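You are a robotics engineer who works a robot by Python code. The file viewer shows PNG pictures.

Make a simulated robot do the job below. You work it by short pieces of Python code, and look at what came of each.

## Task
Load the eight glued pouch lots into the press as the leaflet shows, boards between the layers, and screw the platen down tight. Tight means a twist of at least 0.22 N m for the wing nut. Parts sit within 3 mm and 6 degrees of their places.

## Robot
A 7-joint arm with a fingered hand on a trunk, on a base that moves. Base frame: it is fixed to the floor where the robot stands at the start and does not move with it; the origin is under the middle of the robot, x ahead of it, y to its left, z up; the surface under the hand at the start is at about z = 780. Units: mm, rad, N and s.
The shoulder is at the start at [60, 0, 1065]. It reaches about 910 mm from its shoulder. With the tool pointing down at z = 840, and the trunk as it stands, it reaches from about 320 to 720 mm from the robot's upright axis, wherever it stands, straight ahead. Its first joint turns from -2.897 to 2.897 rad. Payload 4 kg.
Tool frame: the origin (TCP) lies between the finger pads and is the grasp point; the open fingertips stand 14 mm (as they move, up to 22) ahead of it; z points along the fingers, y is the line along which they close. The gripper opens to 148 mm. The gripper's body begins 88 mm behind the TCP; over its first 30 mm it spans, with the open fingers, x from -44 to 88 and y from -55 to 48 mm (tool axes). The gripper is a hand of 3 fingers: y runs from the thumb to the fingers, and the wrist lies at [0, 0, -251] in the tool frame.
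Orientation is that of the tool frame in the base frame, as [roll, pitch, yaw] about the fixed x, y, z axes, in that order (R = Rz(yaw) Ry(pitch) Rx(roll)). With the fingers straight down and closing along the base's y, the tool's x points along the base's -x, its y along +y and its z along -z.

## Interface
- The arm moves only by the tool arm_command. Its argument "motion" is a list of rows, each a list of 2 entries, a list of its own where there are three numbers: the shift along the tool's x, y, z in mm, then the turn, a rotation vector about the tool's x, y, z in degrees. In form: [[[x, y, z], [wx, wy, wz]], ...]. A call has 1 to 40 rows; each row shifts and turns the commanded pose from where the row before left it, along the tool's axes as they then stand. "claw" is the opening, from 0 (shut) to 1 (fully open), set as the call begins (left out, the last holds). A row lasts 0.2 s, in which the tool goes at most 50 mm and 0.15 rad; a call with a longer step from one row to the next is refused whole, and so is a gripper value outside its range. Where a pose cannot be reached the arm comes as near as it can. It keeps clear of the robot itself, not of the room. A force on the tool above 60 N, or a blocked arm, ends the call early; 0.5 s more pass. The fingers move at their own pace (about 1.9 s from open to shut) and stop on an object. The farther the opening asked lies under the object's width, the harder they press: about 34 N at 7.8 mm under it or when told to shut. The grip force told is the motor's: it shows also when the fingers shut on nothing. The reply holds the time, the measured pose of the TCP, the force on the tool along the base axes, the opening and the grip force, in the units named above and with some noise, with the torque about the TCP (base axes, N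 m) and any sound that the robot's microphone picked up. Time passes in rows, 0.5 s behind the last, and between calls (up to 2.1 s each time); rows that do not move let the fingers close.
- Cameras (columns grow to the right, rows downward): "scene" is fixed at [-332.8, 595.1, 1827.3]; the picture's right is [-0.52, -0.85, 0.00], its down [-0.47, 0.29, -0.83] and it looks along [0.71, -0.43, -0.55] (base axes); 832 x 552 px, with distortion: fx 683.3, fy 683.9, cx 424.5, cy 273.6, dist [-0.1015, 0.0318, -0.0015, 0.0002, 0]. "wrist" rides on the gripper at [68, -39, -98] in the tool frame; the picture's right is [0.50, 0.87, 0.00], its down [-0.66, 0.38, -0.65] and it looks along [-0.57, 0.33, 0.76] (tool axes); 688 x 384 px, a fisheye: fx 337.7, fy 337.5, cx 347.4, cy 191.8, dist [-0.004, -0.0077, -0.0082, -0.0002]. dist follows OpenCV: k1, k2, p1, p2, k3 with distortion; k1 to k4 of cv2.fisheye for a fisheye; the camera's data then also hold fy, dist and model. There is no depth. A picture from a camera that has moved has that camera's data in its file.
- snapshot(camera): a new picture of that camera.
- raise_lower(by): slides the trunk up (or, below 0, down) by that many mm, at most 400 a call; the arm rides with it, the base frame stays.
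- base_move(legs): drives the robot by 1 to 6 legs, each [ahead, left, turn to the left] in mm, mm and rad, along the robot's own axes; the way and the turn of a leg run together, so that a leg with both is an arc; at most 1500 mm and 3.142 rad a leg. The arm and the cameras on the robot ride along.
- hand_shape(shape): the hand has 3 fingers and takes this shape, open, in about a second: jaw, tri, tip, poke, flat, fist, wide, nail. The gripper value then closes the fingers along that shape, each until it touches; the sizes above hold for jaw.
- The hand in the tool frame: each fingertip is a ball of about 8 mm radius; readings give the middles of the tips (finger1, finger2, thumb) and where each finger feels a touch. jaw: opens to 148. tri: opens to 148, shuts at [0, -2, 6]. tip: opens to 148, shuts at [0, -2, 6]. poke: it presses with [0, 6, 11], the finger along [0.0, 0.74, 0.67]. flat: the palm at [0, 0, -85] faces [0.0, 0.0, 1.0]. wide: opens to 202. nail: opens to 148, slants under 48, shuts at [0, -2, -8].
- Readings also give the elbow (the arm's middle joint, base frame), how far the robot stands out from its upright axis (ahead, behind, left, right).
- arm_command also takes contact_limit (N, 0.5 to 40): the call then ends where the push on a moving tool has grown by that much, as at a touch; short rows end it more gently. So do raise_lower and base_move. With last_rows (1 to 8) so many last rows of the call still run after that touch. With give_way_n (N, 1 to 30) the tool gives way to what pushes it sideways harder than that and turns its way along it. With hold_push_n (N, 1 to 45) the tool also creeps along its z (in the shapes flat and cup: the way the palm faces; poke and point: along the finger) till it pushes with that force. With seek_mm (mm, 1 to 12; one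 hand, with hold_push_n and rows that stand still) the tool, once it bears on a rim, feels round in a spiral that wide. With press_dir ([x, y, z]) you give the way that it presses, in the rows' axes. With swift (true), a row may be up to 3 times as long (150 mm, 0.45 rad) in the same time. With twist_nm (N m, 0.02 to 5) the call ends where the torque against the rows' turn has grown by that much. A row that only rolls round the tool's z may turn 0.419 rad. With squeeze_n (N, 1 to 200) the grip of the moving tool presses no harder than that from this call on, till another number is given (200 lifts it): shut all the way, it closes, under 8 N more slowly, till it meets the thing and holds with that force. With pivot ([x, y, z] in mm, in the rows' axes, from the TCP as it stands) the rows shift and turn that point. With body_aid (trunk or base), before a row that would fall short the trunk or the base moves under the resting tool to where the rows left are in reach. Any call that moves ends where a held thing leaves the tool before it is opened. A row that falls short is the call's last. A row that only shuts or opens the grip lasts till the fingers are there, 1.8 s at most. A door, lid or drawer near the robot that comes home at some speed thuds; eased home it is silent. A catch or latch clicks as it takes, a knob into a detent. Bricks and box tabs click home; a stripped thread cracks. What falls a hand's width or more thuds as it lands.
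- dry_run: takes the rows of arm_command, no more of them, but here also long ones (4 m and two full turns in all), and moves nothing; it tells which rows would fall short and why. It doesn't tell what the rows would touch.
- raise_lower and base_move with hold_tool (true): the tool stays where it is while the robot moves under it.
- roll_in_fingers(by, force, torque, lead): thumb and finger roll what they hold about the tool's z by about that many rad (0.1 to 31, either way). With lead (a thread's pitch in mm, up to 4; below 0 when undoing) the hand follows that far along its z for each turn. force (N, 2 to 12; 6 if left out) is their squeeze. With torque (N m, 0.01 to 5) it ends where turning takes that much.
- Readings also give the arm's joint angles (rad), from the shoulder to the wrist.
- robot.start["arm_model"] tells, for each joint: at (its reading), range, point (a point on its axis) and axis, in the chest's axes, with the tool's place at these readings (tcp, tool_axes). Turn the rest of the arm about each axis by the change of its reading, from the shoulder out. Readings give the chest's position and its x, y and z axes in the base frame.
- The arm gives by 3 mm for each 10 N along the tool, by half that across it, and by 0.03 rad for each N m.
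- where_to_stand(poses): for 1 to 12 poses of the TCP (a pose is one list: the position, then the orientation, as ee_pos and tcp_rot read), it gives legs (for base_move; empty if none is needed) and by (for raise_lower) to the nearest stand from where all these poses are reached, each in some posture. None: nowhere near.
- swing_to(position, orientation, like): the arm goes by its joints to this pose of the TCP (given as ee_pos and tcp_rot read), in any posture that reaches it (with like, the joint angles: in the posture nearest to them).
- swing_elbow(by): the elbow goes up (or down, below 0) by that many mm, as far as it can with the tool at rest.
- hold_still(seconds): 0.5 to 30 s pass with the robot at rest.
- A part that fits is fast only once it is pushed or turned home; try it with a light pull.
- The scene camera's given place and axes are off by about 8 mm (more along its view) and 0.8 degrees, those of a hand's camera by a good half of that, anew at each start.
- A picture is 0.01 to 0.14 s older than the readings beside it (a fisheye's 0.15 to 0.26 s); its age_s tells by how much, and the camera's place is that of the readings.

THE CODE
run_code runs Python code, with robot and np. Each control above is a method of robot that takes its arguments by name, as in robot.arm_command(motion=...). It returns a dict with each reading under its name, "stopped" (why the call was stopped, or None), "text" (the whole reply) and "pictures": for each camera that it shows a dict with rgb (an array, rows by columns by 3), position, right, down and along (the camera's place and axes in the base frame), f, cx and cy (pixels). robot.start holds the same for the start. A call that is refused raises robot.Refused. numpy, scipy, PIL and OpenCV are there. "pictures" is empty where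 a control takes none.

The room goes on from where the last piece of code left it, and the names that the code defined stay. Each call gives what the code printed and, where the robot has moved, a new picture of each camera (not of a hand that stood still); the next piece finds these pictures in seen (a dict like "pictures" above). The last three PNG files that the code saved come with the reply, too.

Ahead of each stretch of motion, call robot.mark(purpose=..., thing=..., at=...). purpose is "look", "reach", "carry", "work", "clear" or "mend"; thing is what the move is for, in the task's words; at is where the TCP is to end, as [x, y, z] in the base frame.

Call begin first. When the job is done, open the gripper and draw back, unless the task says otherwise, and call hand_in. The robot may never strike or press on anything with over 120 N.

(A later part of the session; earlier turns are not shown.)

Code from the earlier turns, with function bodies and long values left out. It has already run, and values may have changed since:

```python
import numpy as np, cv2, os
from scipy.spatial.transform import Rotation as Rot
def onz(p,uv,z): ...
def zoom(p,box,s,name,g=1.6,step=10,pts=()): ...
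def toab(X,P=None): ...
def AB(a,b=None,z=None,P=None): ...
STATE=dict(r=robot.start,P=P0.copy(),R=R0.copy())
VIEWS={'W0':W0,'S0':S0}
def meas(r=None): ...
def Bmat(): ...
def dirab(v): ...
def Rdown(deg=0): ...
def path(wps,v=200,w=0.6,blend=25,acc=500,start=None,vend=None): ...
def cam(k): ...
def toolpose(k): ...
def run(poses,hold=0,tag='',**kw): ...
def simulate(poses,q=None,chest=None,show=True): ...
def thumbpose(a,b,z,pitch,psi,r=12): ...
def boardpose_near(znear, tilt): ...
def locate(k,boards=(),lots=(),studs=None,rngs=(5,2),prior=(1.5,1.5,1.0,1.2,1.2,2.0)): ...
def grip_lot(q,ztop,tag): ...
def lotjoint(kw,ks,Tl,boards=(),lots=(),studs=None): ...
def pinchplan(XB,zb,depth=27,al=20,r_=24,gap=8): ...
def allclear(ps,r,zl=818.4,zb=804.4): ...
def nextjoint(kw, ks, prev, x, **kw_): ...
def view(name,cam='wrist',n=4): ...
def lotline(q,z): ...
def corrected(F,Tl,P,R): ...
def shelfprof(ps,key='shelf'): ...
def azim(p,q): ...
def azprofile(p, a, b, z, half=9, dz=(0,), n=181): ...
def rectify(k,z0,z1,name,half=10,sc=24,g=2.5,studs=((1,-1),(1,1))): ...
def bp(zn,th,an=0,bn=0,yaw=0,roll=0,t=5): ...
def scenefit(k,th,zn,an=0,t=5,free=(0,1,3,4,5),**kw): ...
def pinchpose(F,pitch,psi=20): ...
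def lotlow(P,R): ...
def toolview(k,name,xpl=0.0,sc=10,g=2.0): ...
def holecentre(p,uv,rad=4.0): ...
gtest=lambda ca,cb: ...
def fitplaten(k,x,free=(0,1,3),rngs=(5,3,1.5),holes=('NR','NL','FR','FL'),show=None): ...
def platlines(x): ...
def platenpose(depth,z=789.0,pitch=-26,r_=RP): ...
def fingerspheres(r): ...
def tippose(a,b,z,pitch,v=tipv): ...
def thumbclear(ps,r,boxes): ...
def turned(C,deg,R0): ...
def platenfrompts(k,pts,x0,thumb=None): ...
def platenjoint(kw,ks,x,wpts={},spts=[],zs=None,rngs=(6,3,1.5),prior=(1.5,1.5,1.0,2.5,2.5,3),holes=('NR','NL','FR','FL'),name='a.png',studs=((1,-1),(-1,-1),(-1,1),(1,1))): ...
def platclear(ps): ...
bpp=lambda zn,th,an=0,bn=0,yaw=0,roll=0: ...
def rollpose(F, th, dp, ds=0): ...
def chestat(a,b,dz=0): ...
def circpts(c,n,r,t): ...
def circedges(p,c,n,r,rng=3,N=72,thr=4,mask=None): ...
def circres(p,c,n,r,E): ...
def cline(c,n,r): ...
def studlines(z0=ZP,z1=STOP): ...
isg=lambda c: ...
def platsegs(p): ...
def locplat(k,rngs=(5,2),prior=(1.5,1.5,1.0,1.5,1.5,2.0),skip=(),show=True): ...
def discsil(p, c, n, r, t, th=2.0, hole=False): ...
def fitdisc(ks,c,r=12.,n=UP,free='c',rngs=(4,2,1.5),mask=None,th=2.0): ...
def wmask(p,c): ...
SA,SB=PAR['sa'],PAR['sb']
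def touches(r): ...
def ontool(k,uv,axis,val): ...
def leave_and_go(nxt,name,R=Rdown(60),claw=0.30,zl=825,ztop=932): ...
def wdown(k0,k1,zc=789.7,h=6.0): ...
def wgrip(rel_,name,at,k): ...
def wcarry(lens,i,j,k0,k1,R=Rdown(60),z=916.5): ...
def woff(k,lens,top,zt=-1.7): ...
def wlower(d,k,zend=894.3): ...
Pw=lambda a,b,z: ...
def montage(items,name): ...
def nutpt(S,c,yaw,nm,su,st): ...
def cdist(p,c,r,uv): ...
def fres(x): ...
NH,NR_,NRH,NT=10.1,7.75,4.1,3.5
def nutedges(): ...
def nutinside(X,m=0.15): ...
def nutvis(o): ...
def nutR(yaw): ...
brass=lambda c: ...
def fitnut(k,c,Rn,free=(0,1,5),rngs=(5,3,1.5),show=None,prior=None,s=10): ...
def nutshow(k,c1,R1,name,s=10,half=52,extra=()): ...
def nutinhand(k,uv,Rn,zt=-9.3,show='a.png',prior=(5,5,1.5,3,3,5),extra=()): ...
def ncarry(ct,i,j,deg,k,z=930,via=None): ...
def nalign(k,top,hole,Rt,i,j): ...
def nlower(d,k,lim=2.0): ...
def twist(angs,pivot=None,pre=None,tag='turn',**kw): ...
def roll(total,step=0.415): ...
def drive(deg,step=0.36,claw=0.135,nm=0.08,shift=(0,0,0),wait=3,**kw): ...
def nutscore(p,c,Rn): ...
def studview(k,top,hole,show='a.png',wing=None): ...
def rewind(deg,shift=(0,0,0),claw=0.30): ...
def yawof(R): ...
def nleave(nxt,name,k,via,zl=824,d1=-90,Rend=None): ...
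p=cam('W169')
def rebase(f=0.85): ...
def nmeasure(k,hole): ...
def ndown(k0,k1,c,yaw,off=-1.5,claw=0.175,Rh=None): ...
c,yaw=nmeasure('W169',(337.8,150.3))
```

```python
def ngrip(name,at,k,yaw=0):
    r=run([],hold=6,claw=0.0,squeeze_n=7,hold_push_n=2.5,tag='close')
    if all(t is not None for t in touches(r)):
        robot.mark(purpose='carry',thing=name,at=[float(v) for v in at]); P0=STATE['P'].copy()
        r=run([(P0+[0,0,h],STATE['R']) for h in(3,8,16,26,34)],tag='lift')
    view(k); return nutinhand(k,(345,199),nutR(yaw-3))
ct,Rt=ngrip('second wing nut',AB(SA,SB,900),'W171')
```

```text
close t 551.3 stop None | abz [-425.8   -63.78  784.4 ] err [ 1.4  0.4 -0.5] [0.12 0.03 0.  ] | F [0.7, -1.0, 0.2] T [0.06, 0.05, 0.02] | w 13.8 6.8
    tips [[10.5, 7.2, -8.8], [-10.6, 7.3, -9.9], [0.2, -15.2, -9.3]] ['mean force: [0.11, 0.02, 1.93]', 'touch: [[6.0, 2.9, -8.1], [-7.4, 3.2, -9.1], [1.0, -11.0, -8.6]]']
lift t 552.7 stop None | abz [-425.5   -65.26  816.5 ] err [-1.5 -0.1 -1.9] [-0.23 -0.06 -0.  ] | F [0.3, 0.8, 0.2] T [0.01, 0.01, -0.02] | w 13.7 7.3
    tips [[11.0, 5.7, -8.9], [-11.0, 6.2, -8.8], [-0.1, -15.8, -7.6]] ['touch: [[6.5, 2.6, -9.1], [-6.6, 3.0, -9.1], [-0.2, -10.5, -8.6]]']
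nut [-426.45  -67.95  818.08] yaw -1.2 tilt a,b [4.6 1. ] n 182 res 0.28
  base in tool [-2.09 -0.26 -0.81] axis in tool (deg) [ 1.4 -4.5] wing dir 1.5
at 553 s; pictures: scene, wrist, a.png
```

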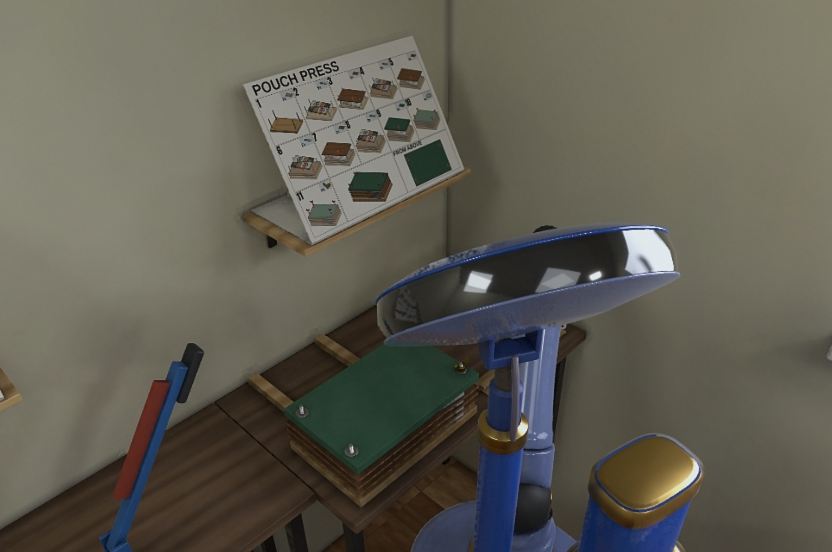

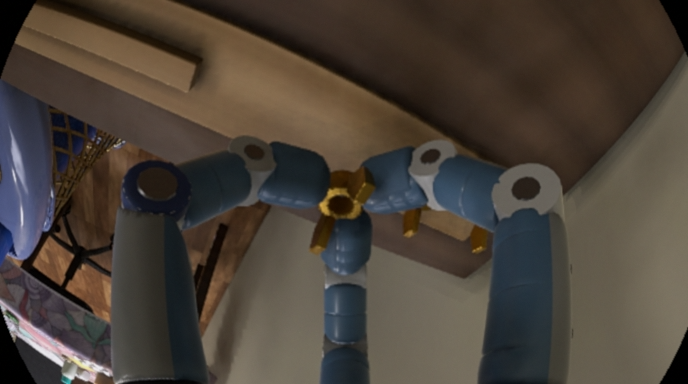

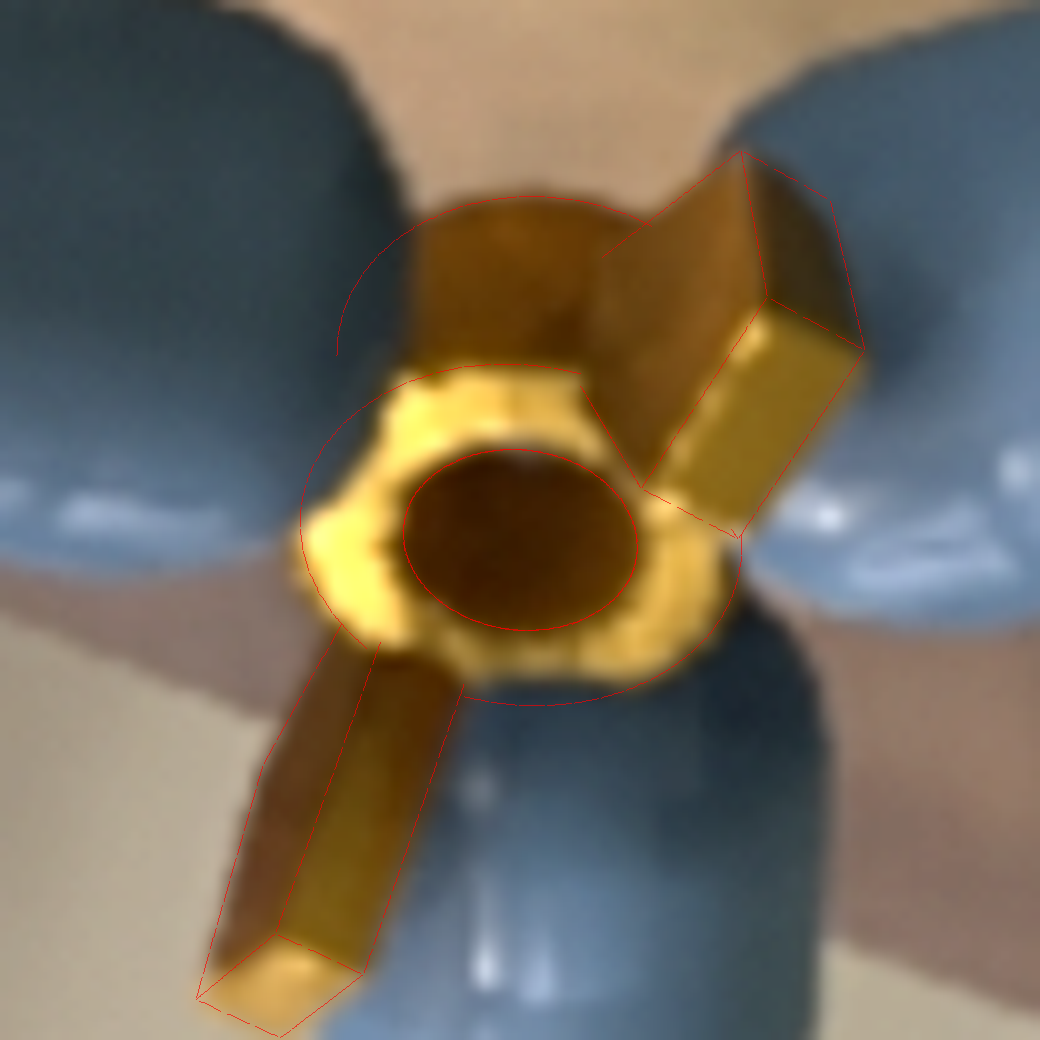

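```python
rebase(0.6)
r=ncarry(ct,1,1,182,'W172',via=(-270,-60))
```

```text
ik err 0.2 limit gap 0.36 {'shelf': (36, 29, 24)} q [ 0.18  0.32  0.98  1.5  -0.27  1.46 -2.64] elbow [ -13. -215. 1182.]
over t 560.3 stop None | abz [145.48  70.81 930.2 ] err [0.78 1.08 0.2 ] [ 0.05  0.23 -0.38] | F [-0.4, 0.5, 0.1] T [-0.05, -0.04, 0.03] | w 12.6 7.1
    tips [[11.0, 6.3, -8.3], [-11.6, 6.3, -7.5], [0.0, -15.2, -8.6]] ['mean force: [-0.24, 0.07, -0.17]', 'touch: [[8.4, 1.7, -7.7], [-8.0, 1.4, -7.9], [-0.4, -10.4, -9.6]]']
[0.171, 0.316, 0.958, 1.504, -0.257, 1.456, -2.639]
at 560 s; pictures: scene, wrist, a.png
```

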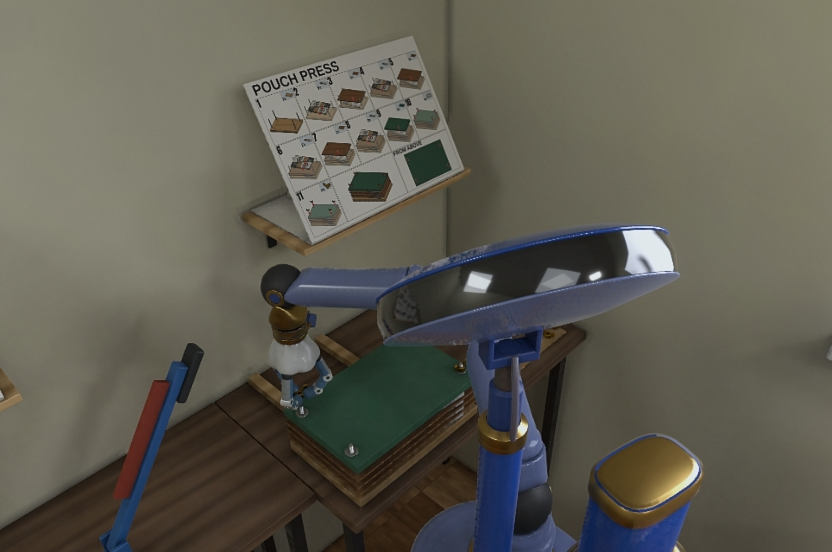

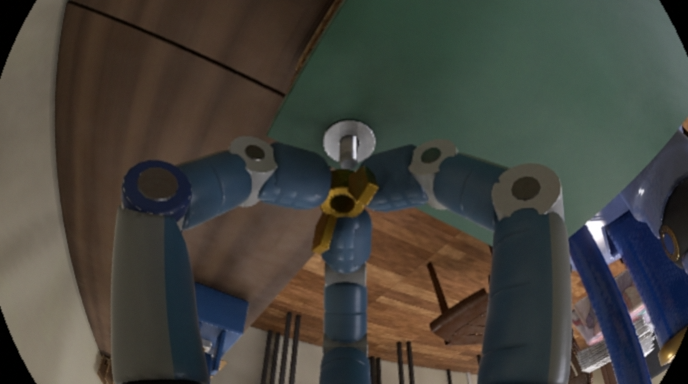

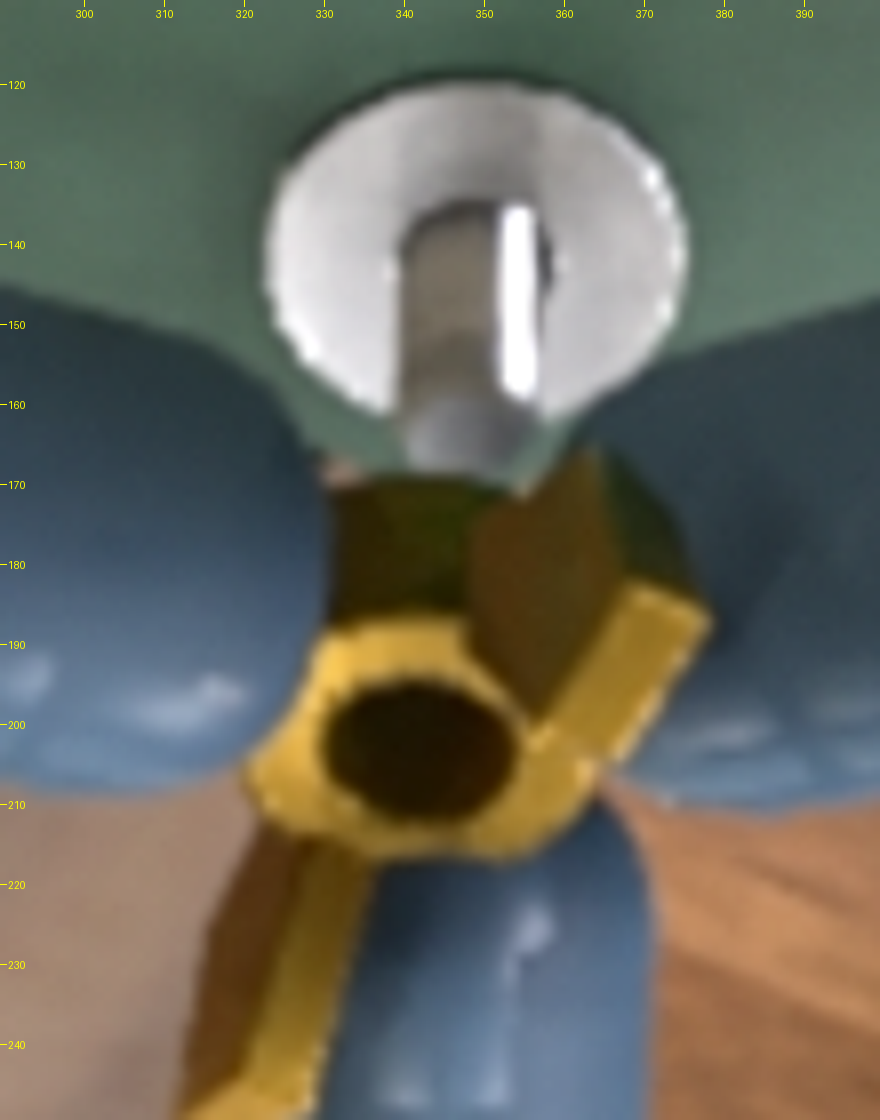

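```python
ct,Rt=nalign('W172',(348,164.6),(341.8,203.3),Rt,1,1)
```

```text
disc [149.01  67.44 893.56] r 12.0 tilt [0. 0.] res 0.26 55
nut [145.89  71.89 929.42] yaw -89.5 tilt a,b [-0.5  0.1] n 156 res 0.24
  base in tool [-1.3  -0.82 -0.79] axis in tool (deg) [0.32 0.11] wing dir 1.3
tool [144.57  71.1  928.64] reading z 930.2 washer says tool z 929.479821769094
  tool z 928.6 stud-nut ab [  2.    -3.39 -17.62] tool xy [-2.05  3.26]
  tool z 930.2 stud-nut ab [  3.    -3.98 -19.19] tool xy [-3.06  3.82]
  tool z 929.5 stud-nut ab [  2.54  -3.71 -18.47] tool xy [-2.6   3.56]
at 560 s; pictures: b.png
```

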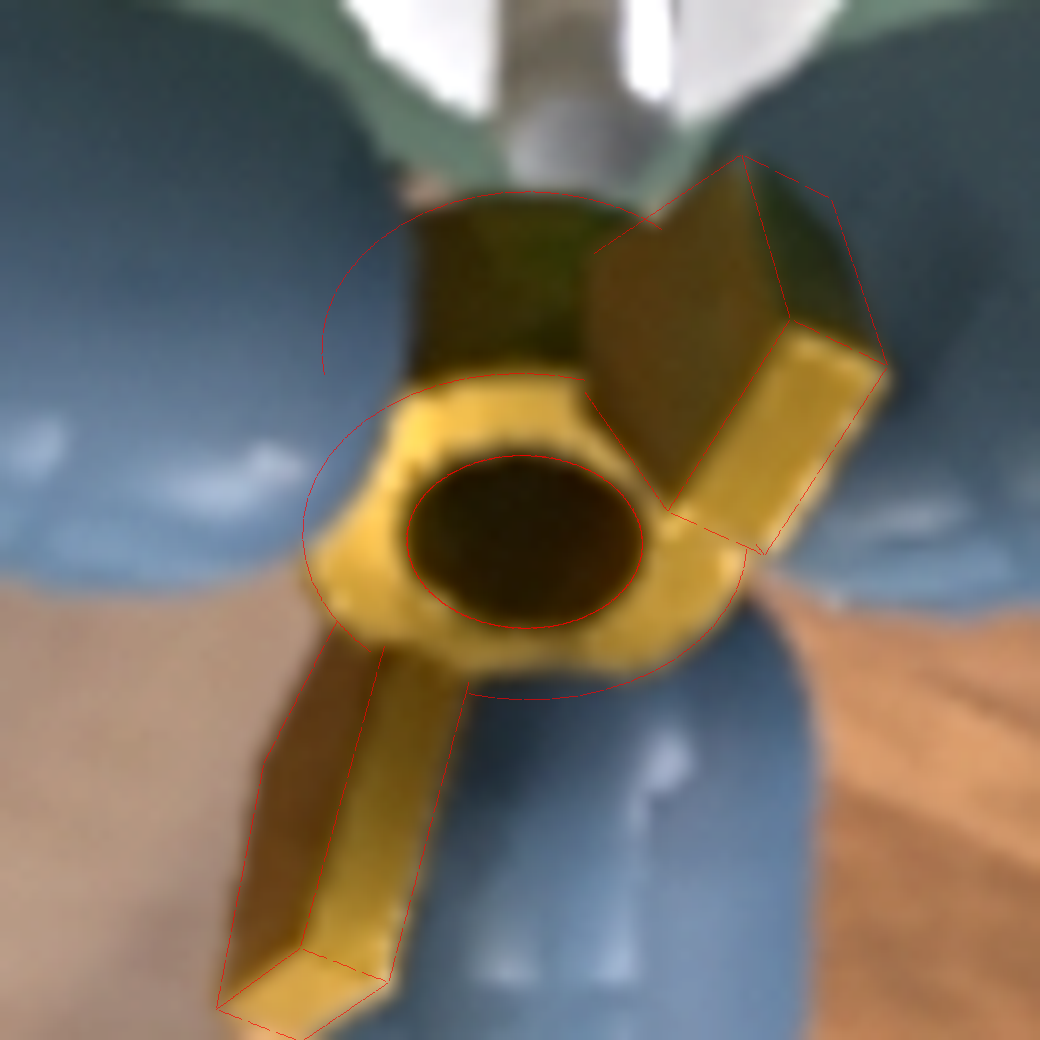

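```python
def nlower(d,k,lim=2.0,zb=0):
    P0=STATE['P'].copy(); P1=P0+dirab([d[0],d[1],0])
    r=run([(np.r_[P1[:2],z_+zb],STATE['R']) for z_ in(P0[2]-3-zb,P0[2]-7-zb,918,915,913,911,909,906,903,901,899.5,898,896.5,895)],hold=1,contact_limit=lim,tag='down')
    view(k); zoom(cam(k),(290,120,400,260),7,'a.png',g=1.6); return r
r=nlower((2.4,-3.6),'W173',zb=-1.5)
```

```text
down t 562.4 stop stopped in row 8: the force on the tool changed by as much as was asked; the commanded pose now lies on the row's line, as far along as the tool got | abz [147.78  67.39 909.7 ] err [ 0.99  1.03 16.2 ] [ 0.05  0.23 -0.38] | F [-1.2, 0.6, 1.0] T [0.0, 0.01, -0.01] | w 12.7 7.4
    tips [[11.2, 7.3, -7.7], [-11.6, 6.3, -7.5], [0.0, -15.2, -8.6]] ['touch: [[7.6, 2.1, -7.9], [-8.6, 1.4, -8.1], [-0.6, -10.2, -9.4]]', "stopped in row 8: the force on the tool changed by as much as was asked; the commanded pose now lies on the row's line, as far along as the tool got"]
at 562 s; pictures: scene, wrist, a.png
```

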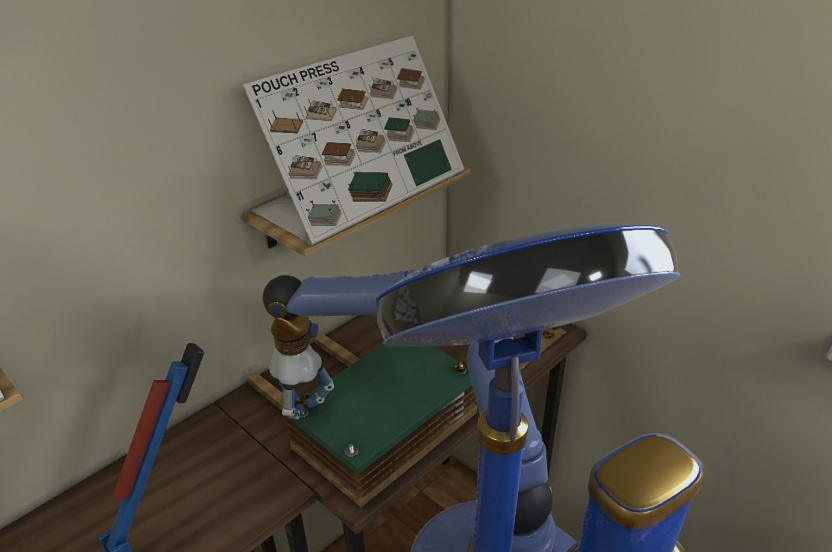

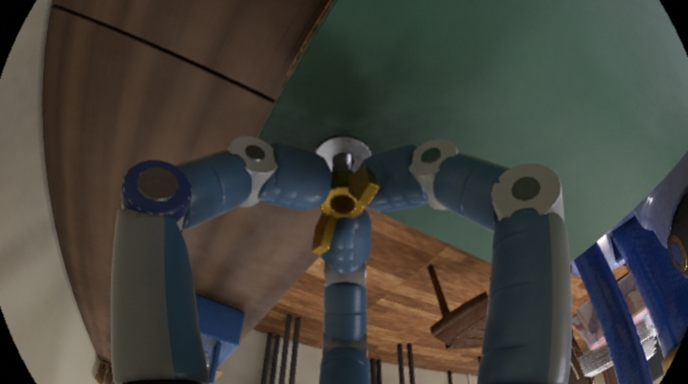

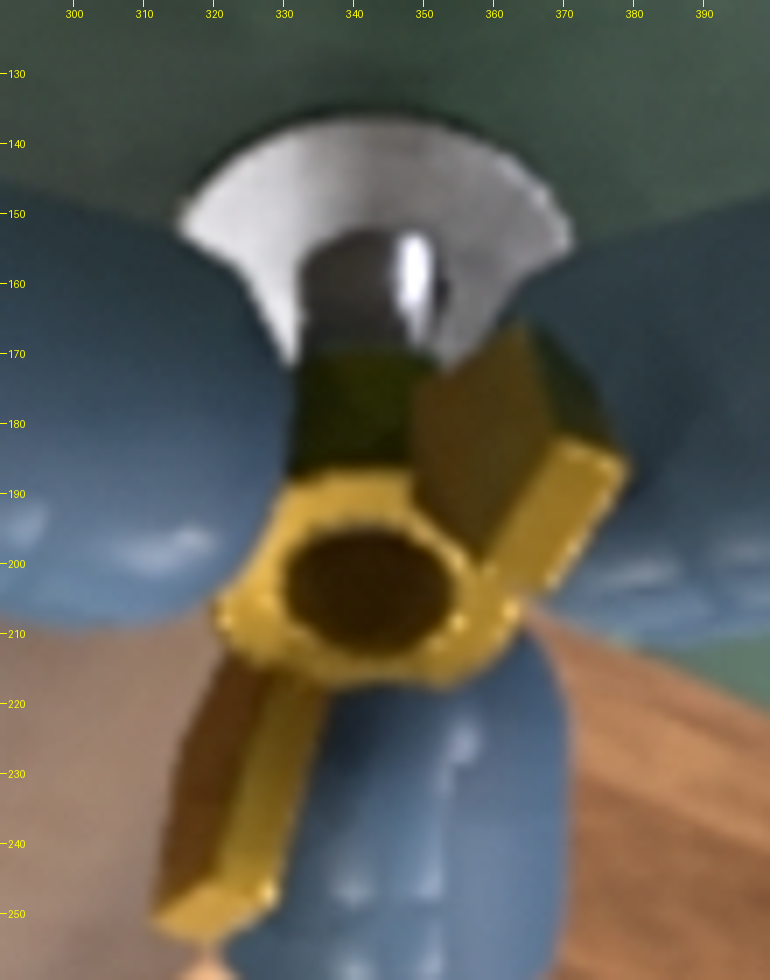

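```python
def nease(d,k,lim=2.5):
    P0=STATE['P'].copy(); d=np.array([d[0],d[1],0]); zs=[0.1,-0.2,-1,-2.5,-5,-8,-10,-11.5,-13,-14.5]; fs=[0.5,1,1.1,1.1,1,1,1,1,1,1]
    r=run([(P0+dirab(f*d+[0,0,z_]),STATE['R']) for f,z_ in zip(fs,zs)],hold=1,contact_limit=lim,tag='ease')
    view(k); zoom(cam(k),(290,120,400,260),7,'a.png',g=1.6); return r
r=nease((0.8,-0.7),'W174')
```

```text
ease t 564.9 stop stopped in row 10: the force on the tool changed by as much as was asked; the commanded pose now lies on the row's line, as far along as the tool got | abz [148.89  65.63 897.9 ] err [-1.11  0.02  2.7 ] [0. 0. 0.] | F [1.3, 1.1, 0.5] T [-0.05, -0.03, 0.0] | w 13.0 6.0
    tips [[11.2, 5.8, -8.3], [-12.7, 5.3, -9.3], [0.1, -15.7, -8.3]] ['touch: [[9.1, 2.2, -7.8], [-8.4, 2.4, -8.7], [-0.4, -10.5, -7.5]]', "stopped in row 10: the force on the tool changed by as much as was asked; the commanded pose now lies on the row's line, as far along as the tool got"]
at 565 s; pictures: scene, wrist, a.png
```

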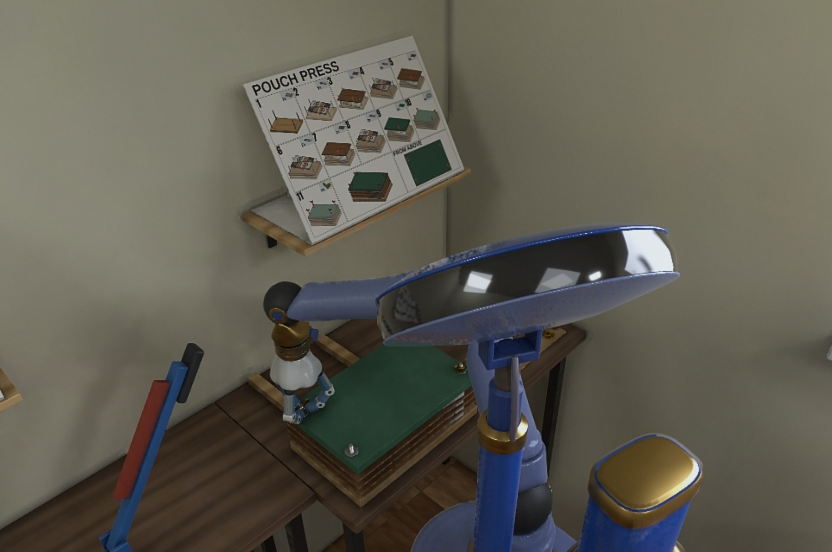

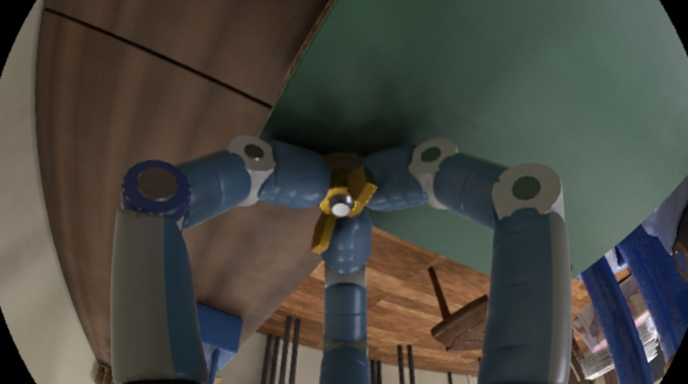

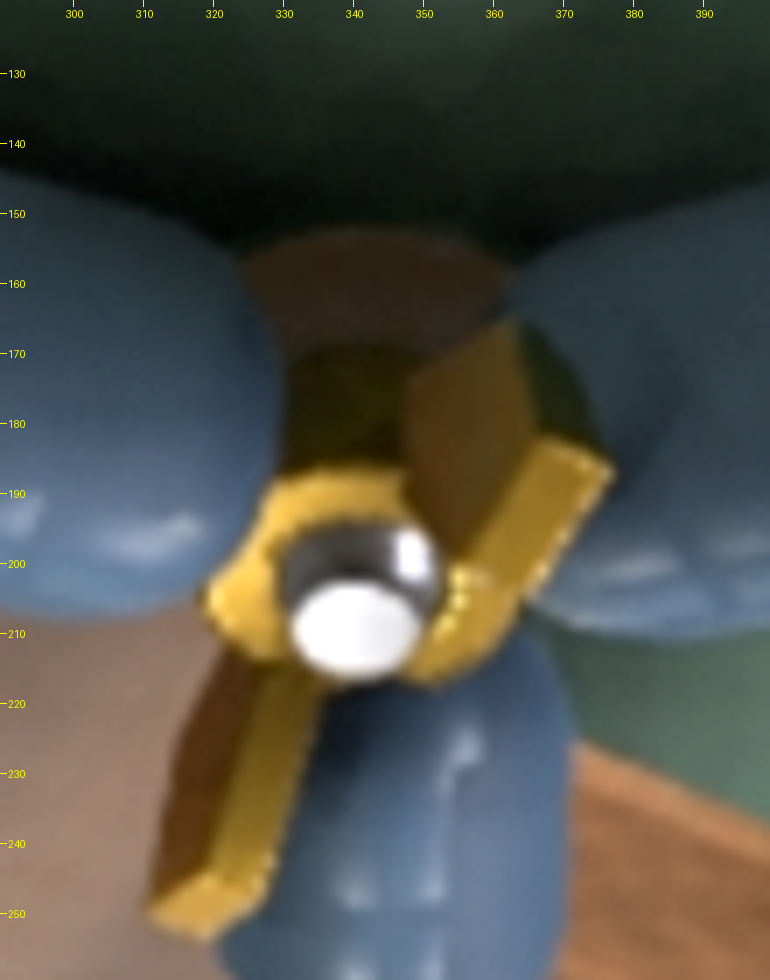

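```python
robot.mark(purpose='work',thing='second wing nut',at=[float(v) for v in STATE['P']-[0,0,1]])
r=twist(roll(5.5,0.33),pivot=(-1.3,-1.0),hold_push_n=1.5,twist_nm=0.15)
view('W175'); zoom(cam('W175'),(290,120,400,260),7,'a.png',g=1.6)
```

```text
turn t 568.9 stop None | abz [146.74  68.14 896.1 ] err [0. 0. 0.] [0. 0. 0.] | F [2.0, -1.8, 2.2] T [0.03, 0.03, 0.0] | w 13.9 6.7
    turned 5.299 q7 2.676 tips [[11.1, 5.8, -9.1], [-11.8, 7.0, -9.2], [-0.4, -14.5, -9.1]] ['touch: [[6.0, 3.5, -9.1], [-9.4, 3.1, -9.0], [-2.3, -10.7, -8.9]]']
at 569 s; pictures: scene, wrist, a.png
```

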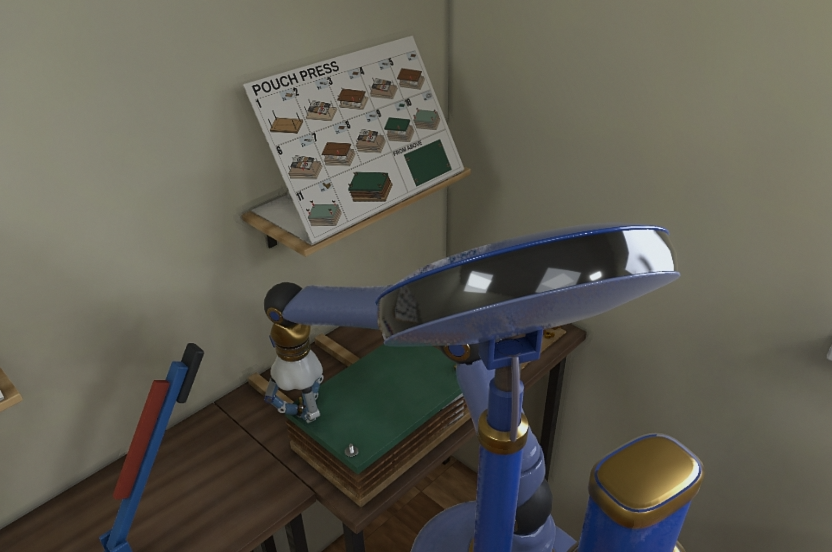

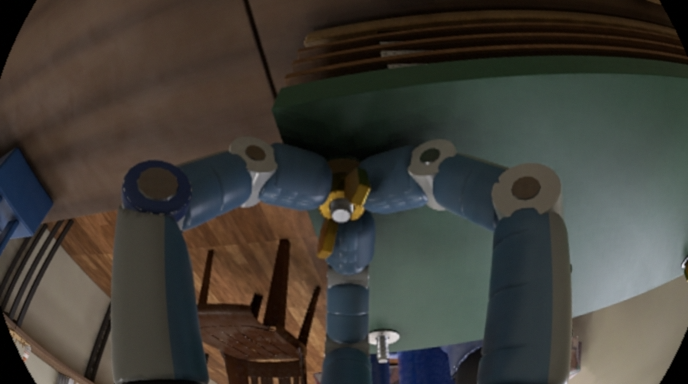

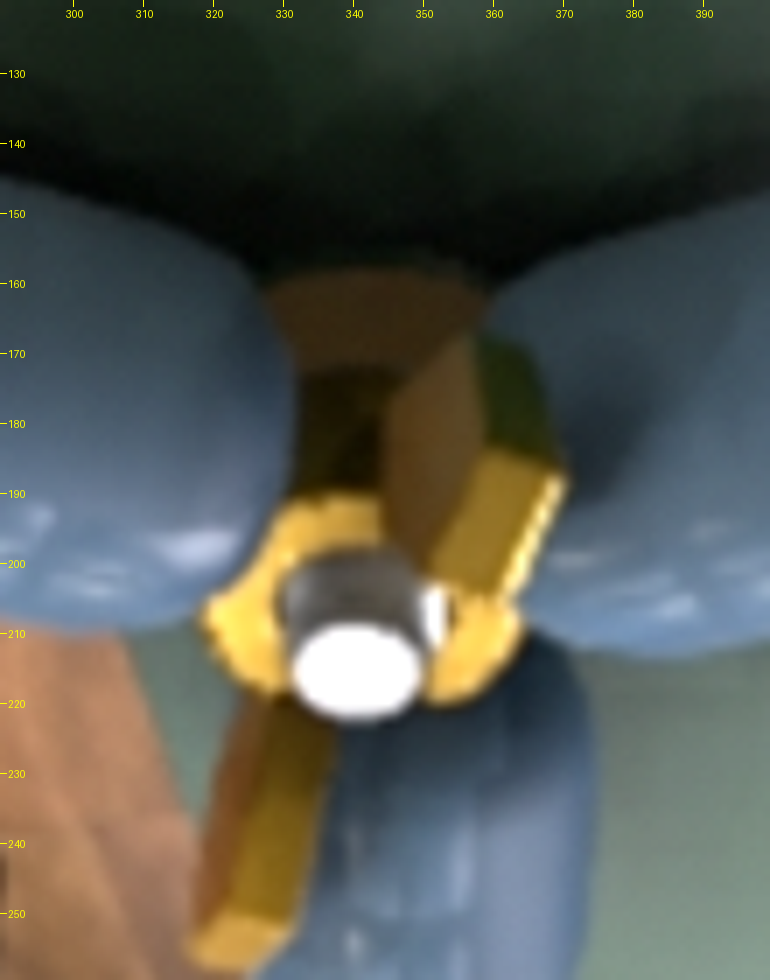

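```python
d_,wd=studview('W175',(340.5,215.3),(340.8,206.6),'b.png',wing=-8)
sh=(d_@Bmat())*[0.8,0.8,0]+[0,0,2.0]; print(sh)
r=rewind(300-wd,shift=sh); view('W176')
r=drive(310,claw=0.0,squeeze_n=4,wait=4,nm=0.11,shift=(0,0,-0.5))
if not r['stopped']:
    r=rewind(308); view('W177')
    r=drive(308,claw=0.0,squeeze_n=4,wait=4,nm=0.11,shift=(0,0,-0.7))
view('W178'); zoom(cam('W176'),(290,130,400,260),6,'b.png',g=1.6); zoom(cam('W178'),(290,130,400,260),6,'a.png',g=1.6)
```

```text
nut [147.78  67.9  896.86] yaw -37.2 tilt a,b [0. 0.] n 153 res 0.32
W175 stud-tool ab [ 1.86 -0.49] stud out of nut 4.15 gap 3.15 wing dir in tool -6.4
[ 1.49 -0.39  2.  ]
rewind t 573.9 stop None | abz [147.93  67.96 896.6 ] err [0. 0. 0.] [0. 0. 0.] | F [-0.2, -0.4, 0.0] T [0.02, 0.01, 0.01] | w 46.4 0.1
    q7 -2.506 [[26.1, 15.5, -8.7], [-25.4, 15.0, -8.0], [-0.4, -31.3, -8.2]] [None, None, None]
drive t 579.5 stop None | abz [149.71  67.51 896.8 ] err [0. 0. 0.] [0. 0. 0.] | F [1.4, 1.4, -0.3] T [-0.01, 0.0, 0.06] | w 13.2 3.7
    turned 300 q7 2.731 [[14.1, 7.1, -8.0], [-12.4, 6.9, -10.6], [-0.6, -14.6, -7.7]] [[8.1, 4.1, -7.6], [-5.7, 8.8, -9.9], [5.0, -11.2, -7.5]] []
rewind t 584.6 stop None | abz [147.3   66.85 897.4 ] err [0. 0. 0.] [0. 0. 0.] | F [-0.5, 0.3, 0.0] T [0.0, 0.0, 0.03] | w 42.7 0.0
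    q7 -2.484 [[26.3, 15.4, -8.0], [-26.9, 14.7, -7.7], [0.5, -29.7, -7.8]] [None, None, None]
drive t 590.0 stop None | abz [147.8   66.57 895.4 ] err [0. 0. 0.] [0. 0. 0.] | F [2.8, -1.7, -0.1] T [0.05, 0.02, 0.02] | w 16.7 4.3
    turned 299 q7 2.726 [[12.7, 3.6, -8.0], [-10.8, 7.5, -8.1], [-0.1, -18.4, -9.1]] [[8.0, 6.3, -8.1], [-7.1, 2.7, -8.1], [-6.0, -16.5, -9.0]] []
at 590 s; pictures: scene, wrist, b.png, a.png
```

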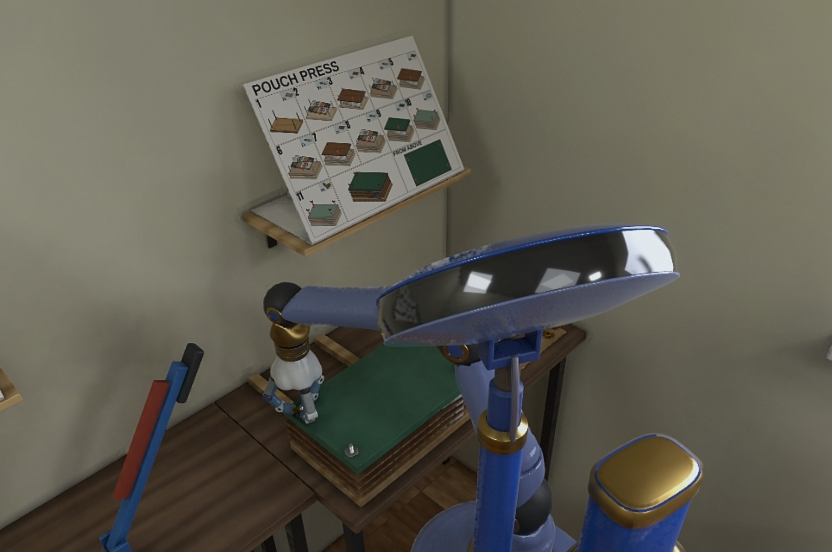

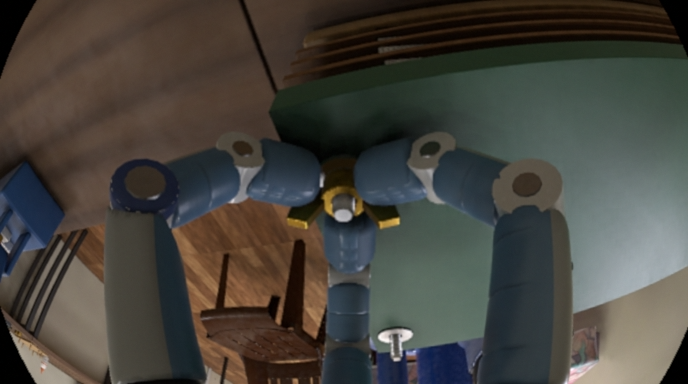

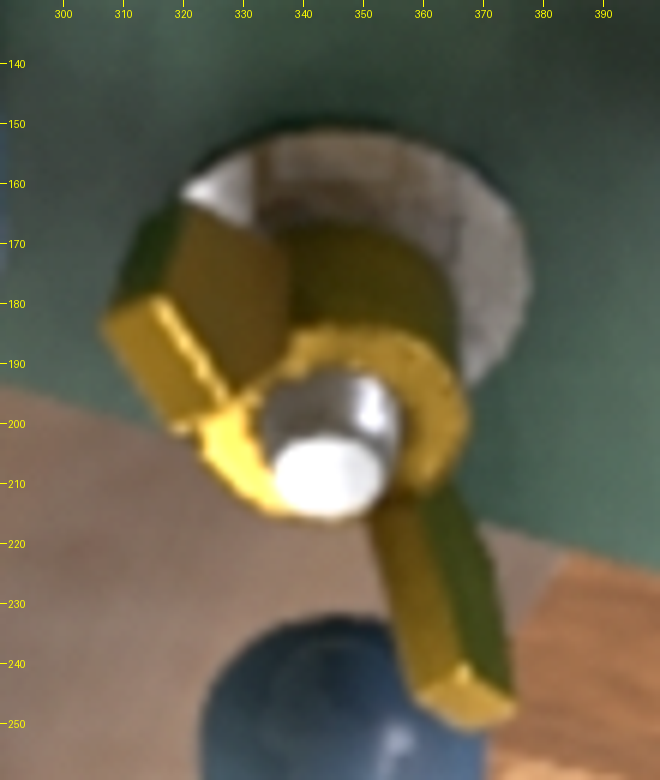

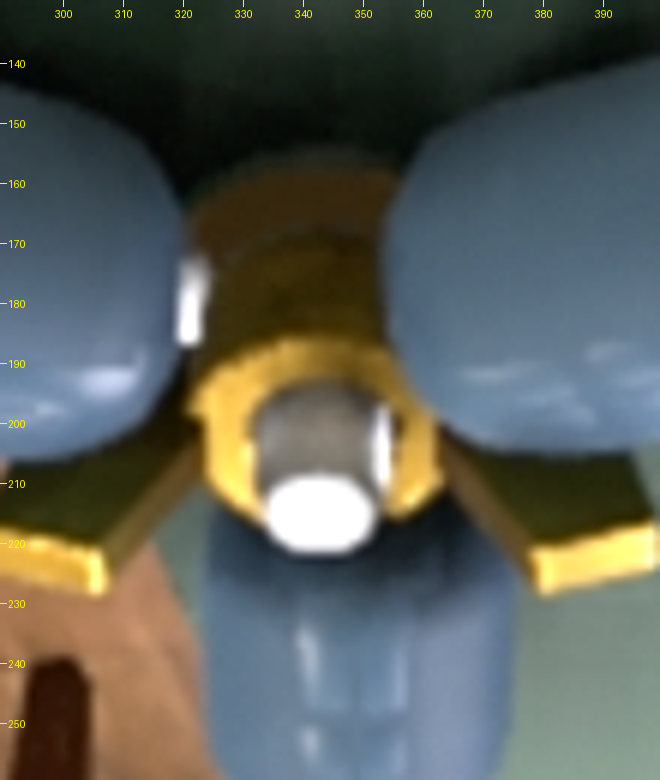

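```python
import inspect
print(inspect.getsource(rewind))
robot.mark(purpose='work',thing='wing nut 2',at=[float(v) for v in AB(147.8,66.6,896)])
r=rewind(303,shift=(0,0,0.8))
view('W179'); zoom(cam('W179'),(290,120,400,260),7,'a.png',g=1.6)
```

```text
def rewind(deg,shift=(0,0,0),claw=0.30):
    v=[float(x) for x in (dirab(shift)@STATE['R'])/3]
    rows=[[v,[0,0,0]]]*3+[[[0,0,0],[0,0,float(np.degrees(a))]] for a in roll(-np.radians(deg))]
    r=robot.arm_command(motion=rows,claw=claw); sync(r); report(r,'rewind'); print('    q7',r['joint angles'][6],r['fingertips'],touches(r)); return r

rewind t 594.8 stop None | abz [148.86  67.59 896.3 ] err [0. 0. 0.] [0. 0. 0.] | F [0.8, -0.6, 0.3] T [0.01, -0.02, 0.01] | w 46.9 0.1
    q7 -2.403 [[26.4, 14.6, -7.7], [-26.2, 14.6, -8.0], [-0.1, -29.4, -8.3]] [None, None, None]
at 595 s; pictures: scene, wrist, a.png
```

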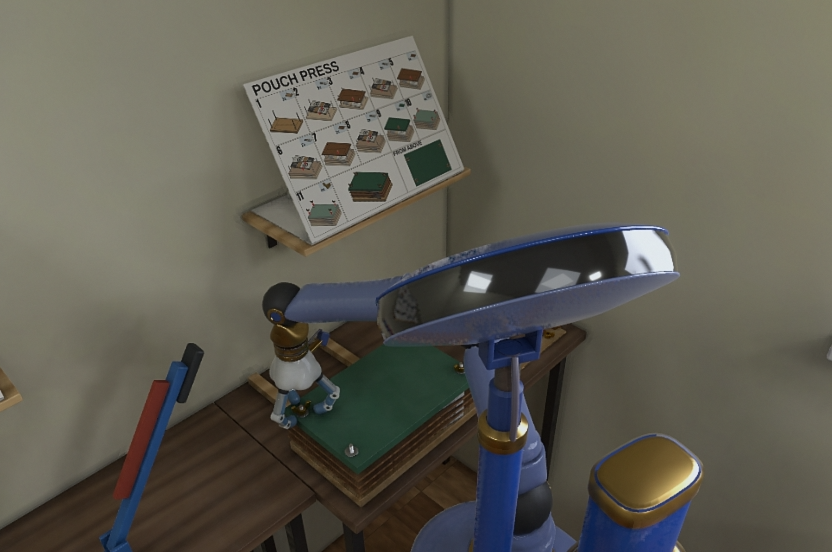

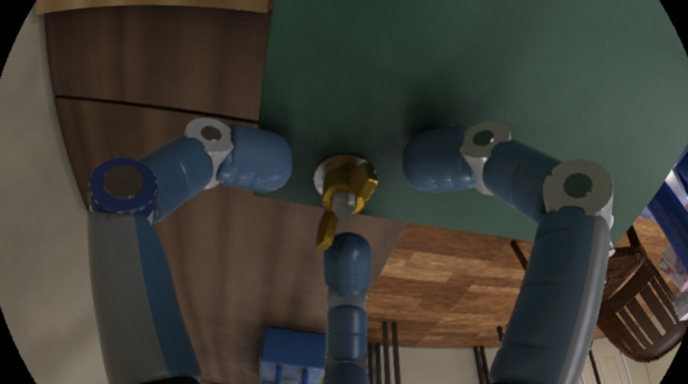

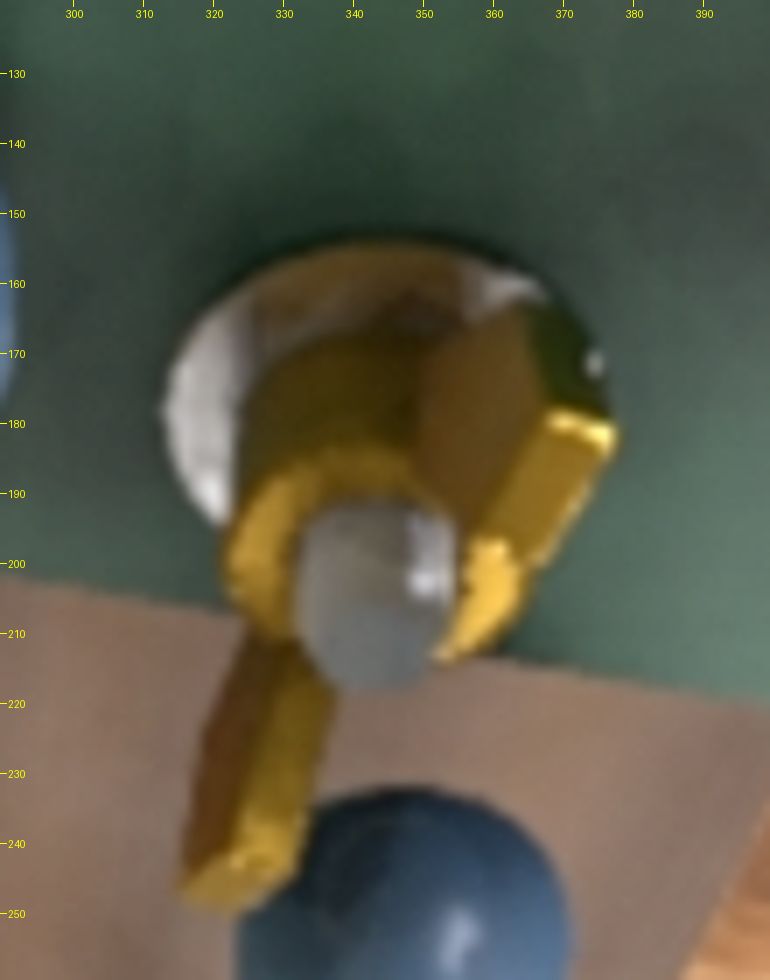

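```python
d_,wd=studview('W179',(343,212),(343,200.5),'a.png',wing=0)
```

```text
nut [148.99  68.49 896.26] yaw -102.5 tilt a,b [0. 0.] n 168 res 0.36
W179 stud-tool ab [0.7  0.73] stud out of nut 5.85 gap 1.45 wing dir in tool -1.1
at 595 s; pictures: a.png
```

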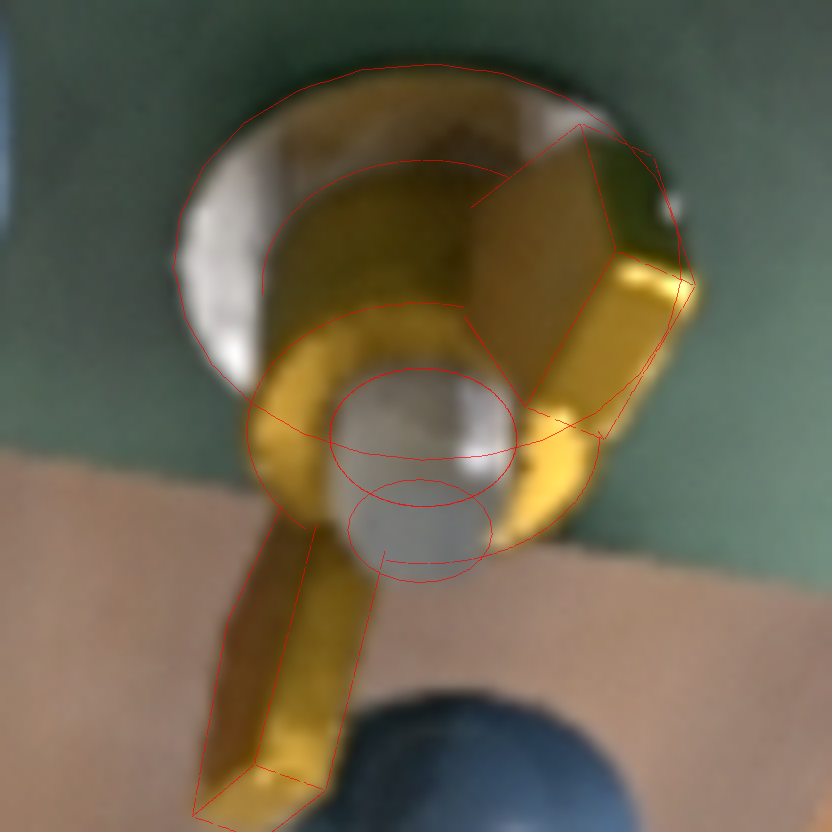

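```python
r=drive(305,step=0.3,claw=0.0,squeeze_n=4,wait=4,nm=0.11,shift=(0.3,0.3,-0.5))
view('W180'); zoom(cam('W180'),(290,120,400,260),7,'a.png',g=1.6)
```

```text
drive t 601.1 stop None | abz [146.59  68.31 896.2 ] err [0. 0. 0.] [0. 0. 0.] | F [2.2, -4.5, 0.7] T [0.05, 0.04, 0.04] | w 13.2 4.1
    turned 296 q7 2.763 [[11.9, 7.9, -7.4], [-10.8, 7.8, -9.4], [-0.2, -15.4, -7.7]] [[6.2, 4.3, -7.8], [-9.9, 3.2, -8.2], [-1.1, -8.2, -8.8]] []
at 601 s; pictures: scene, wrist, a.png
```

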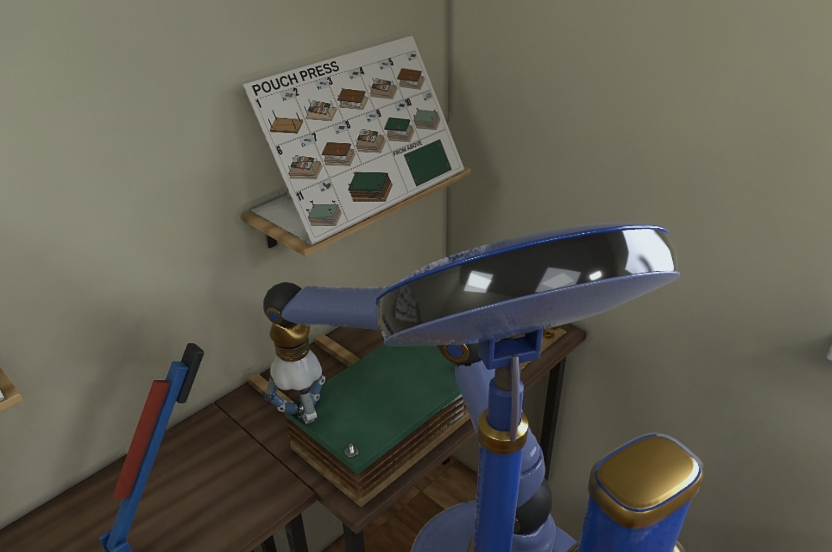

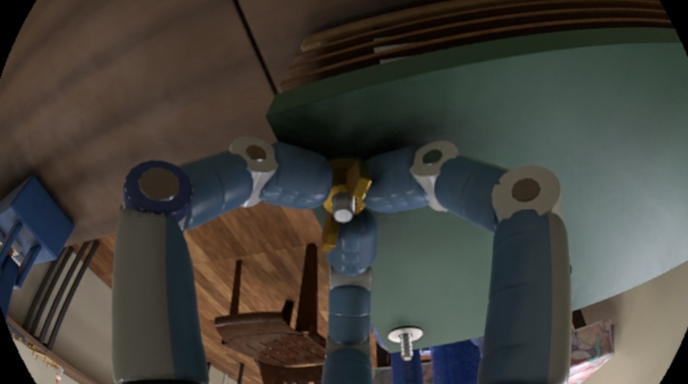

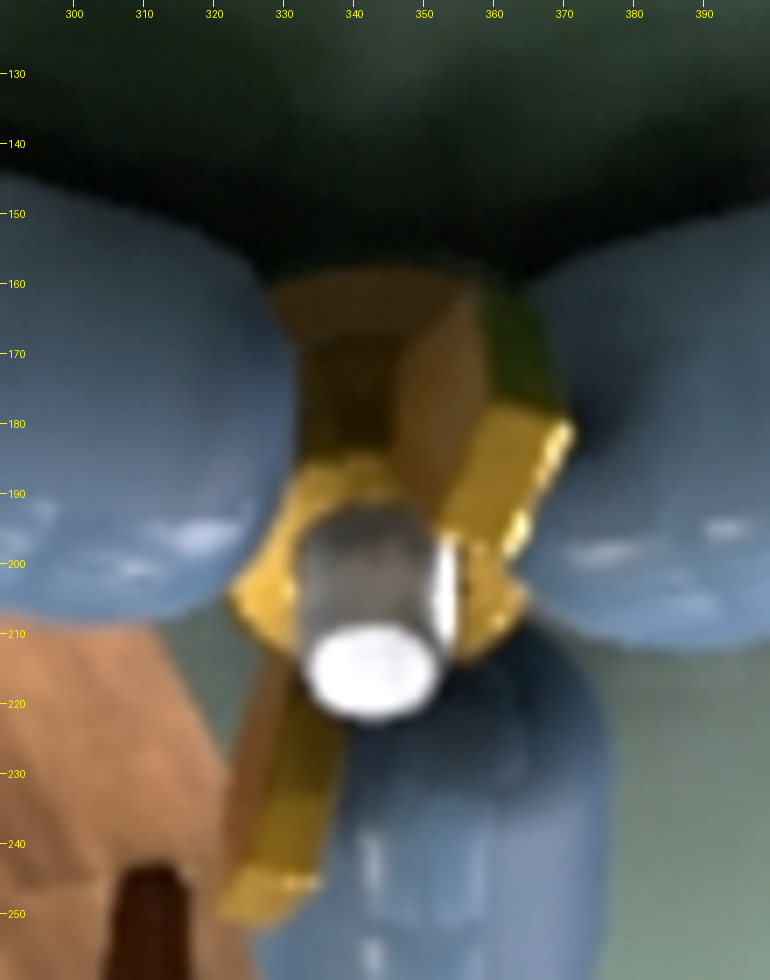

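```python
print(yawof(STATE['R']))
r=nleave((-472,-65),'wing nut 3','W181',(-270,-68))
zoom(cam('W181'),(250,110,450,290),5,'a.png',g=1.5)
```

```text
-139.07639283404868
open t 604.4 stop None | abz [148.3   67.75 913.9 ] err [-1.   1.5  1.7] [ 0.03 -0.09  0.4 ] | F [-0.3, -0.6, -0.2] T [0.01, -0.01, 0.01] | w 46.3 0.1
    tips [[25.8, 15.1, -8.5], [-25.9, 14.7, -8.3], [-0.4, -30.1, -8.3]] []
ik err 0.1 limit gap 0.27 {'shelf': (40, 2, 24), 'rwall': (32, 21, 28)} q [ 0.55  0.69 -0.44  1.15  0.28  1.36  0.35] elbow [-171. -186. 1108.]
to wing nut 3 t 609.8 stop None | abz [-470.66  -64.04  824.9 ] err [0.57 1.55 0.9 ] [-0.2   0.18  0.26] | F [0.1, 0.7, -0.3] T [-0.01, 0.02, 0.02] | w 31.8 0.1
    tips [[20.1, 11.5, -8.1], [-21.2, 12.5, -8.5], [-0.3, -25.7, -8.3]] ['mean force: [0.25, 0.17, -0.12]']
at 610 s; pictures: scene, wrist, a.png
```

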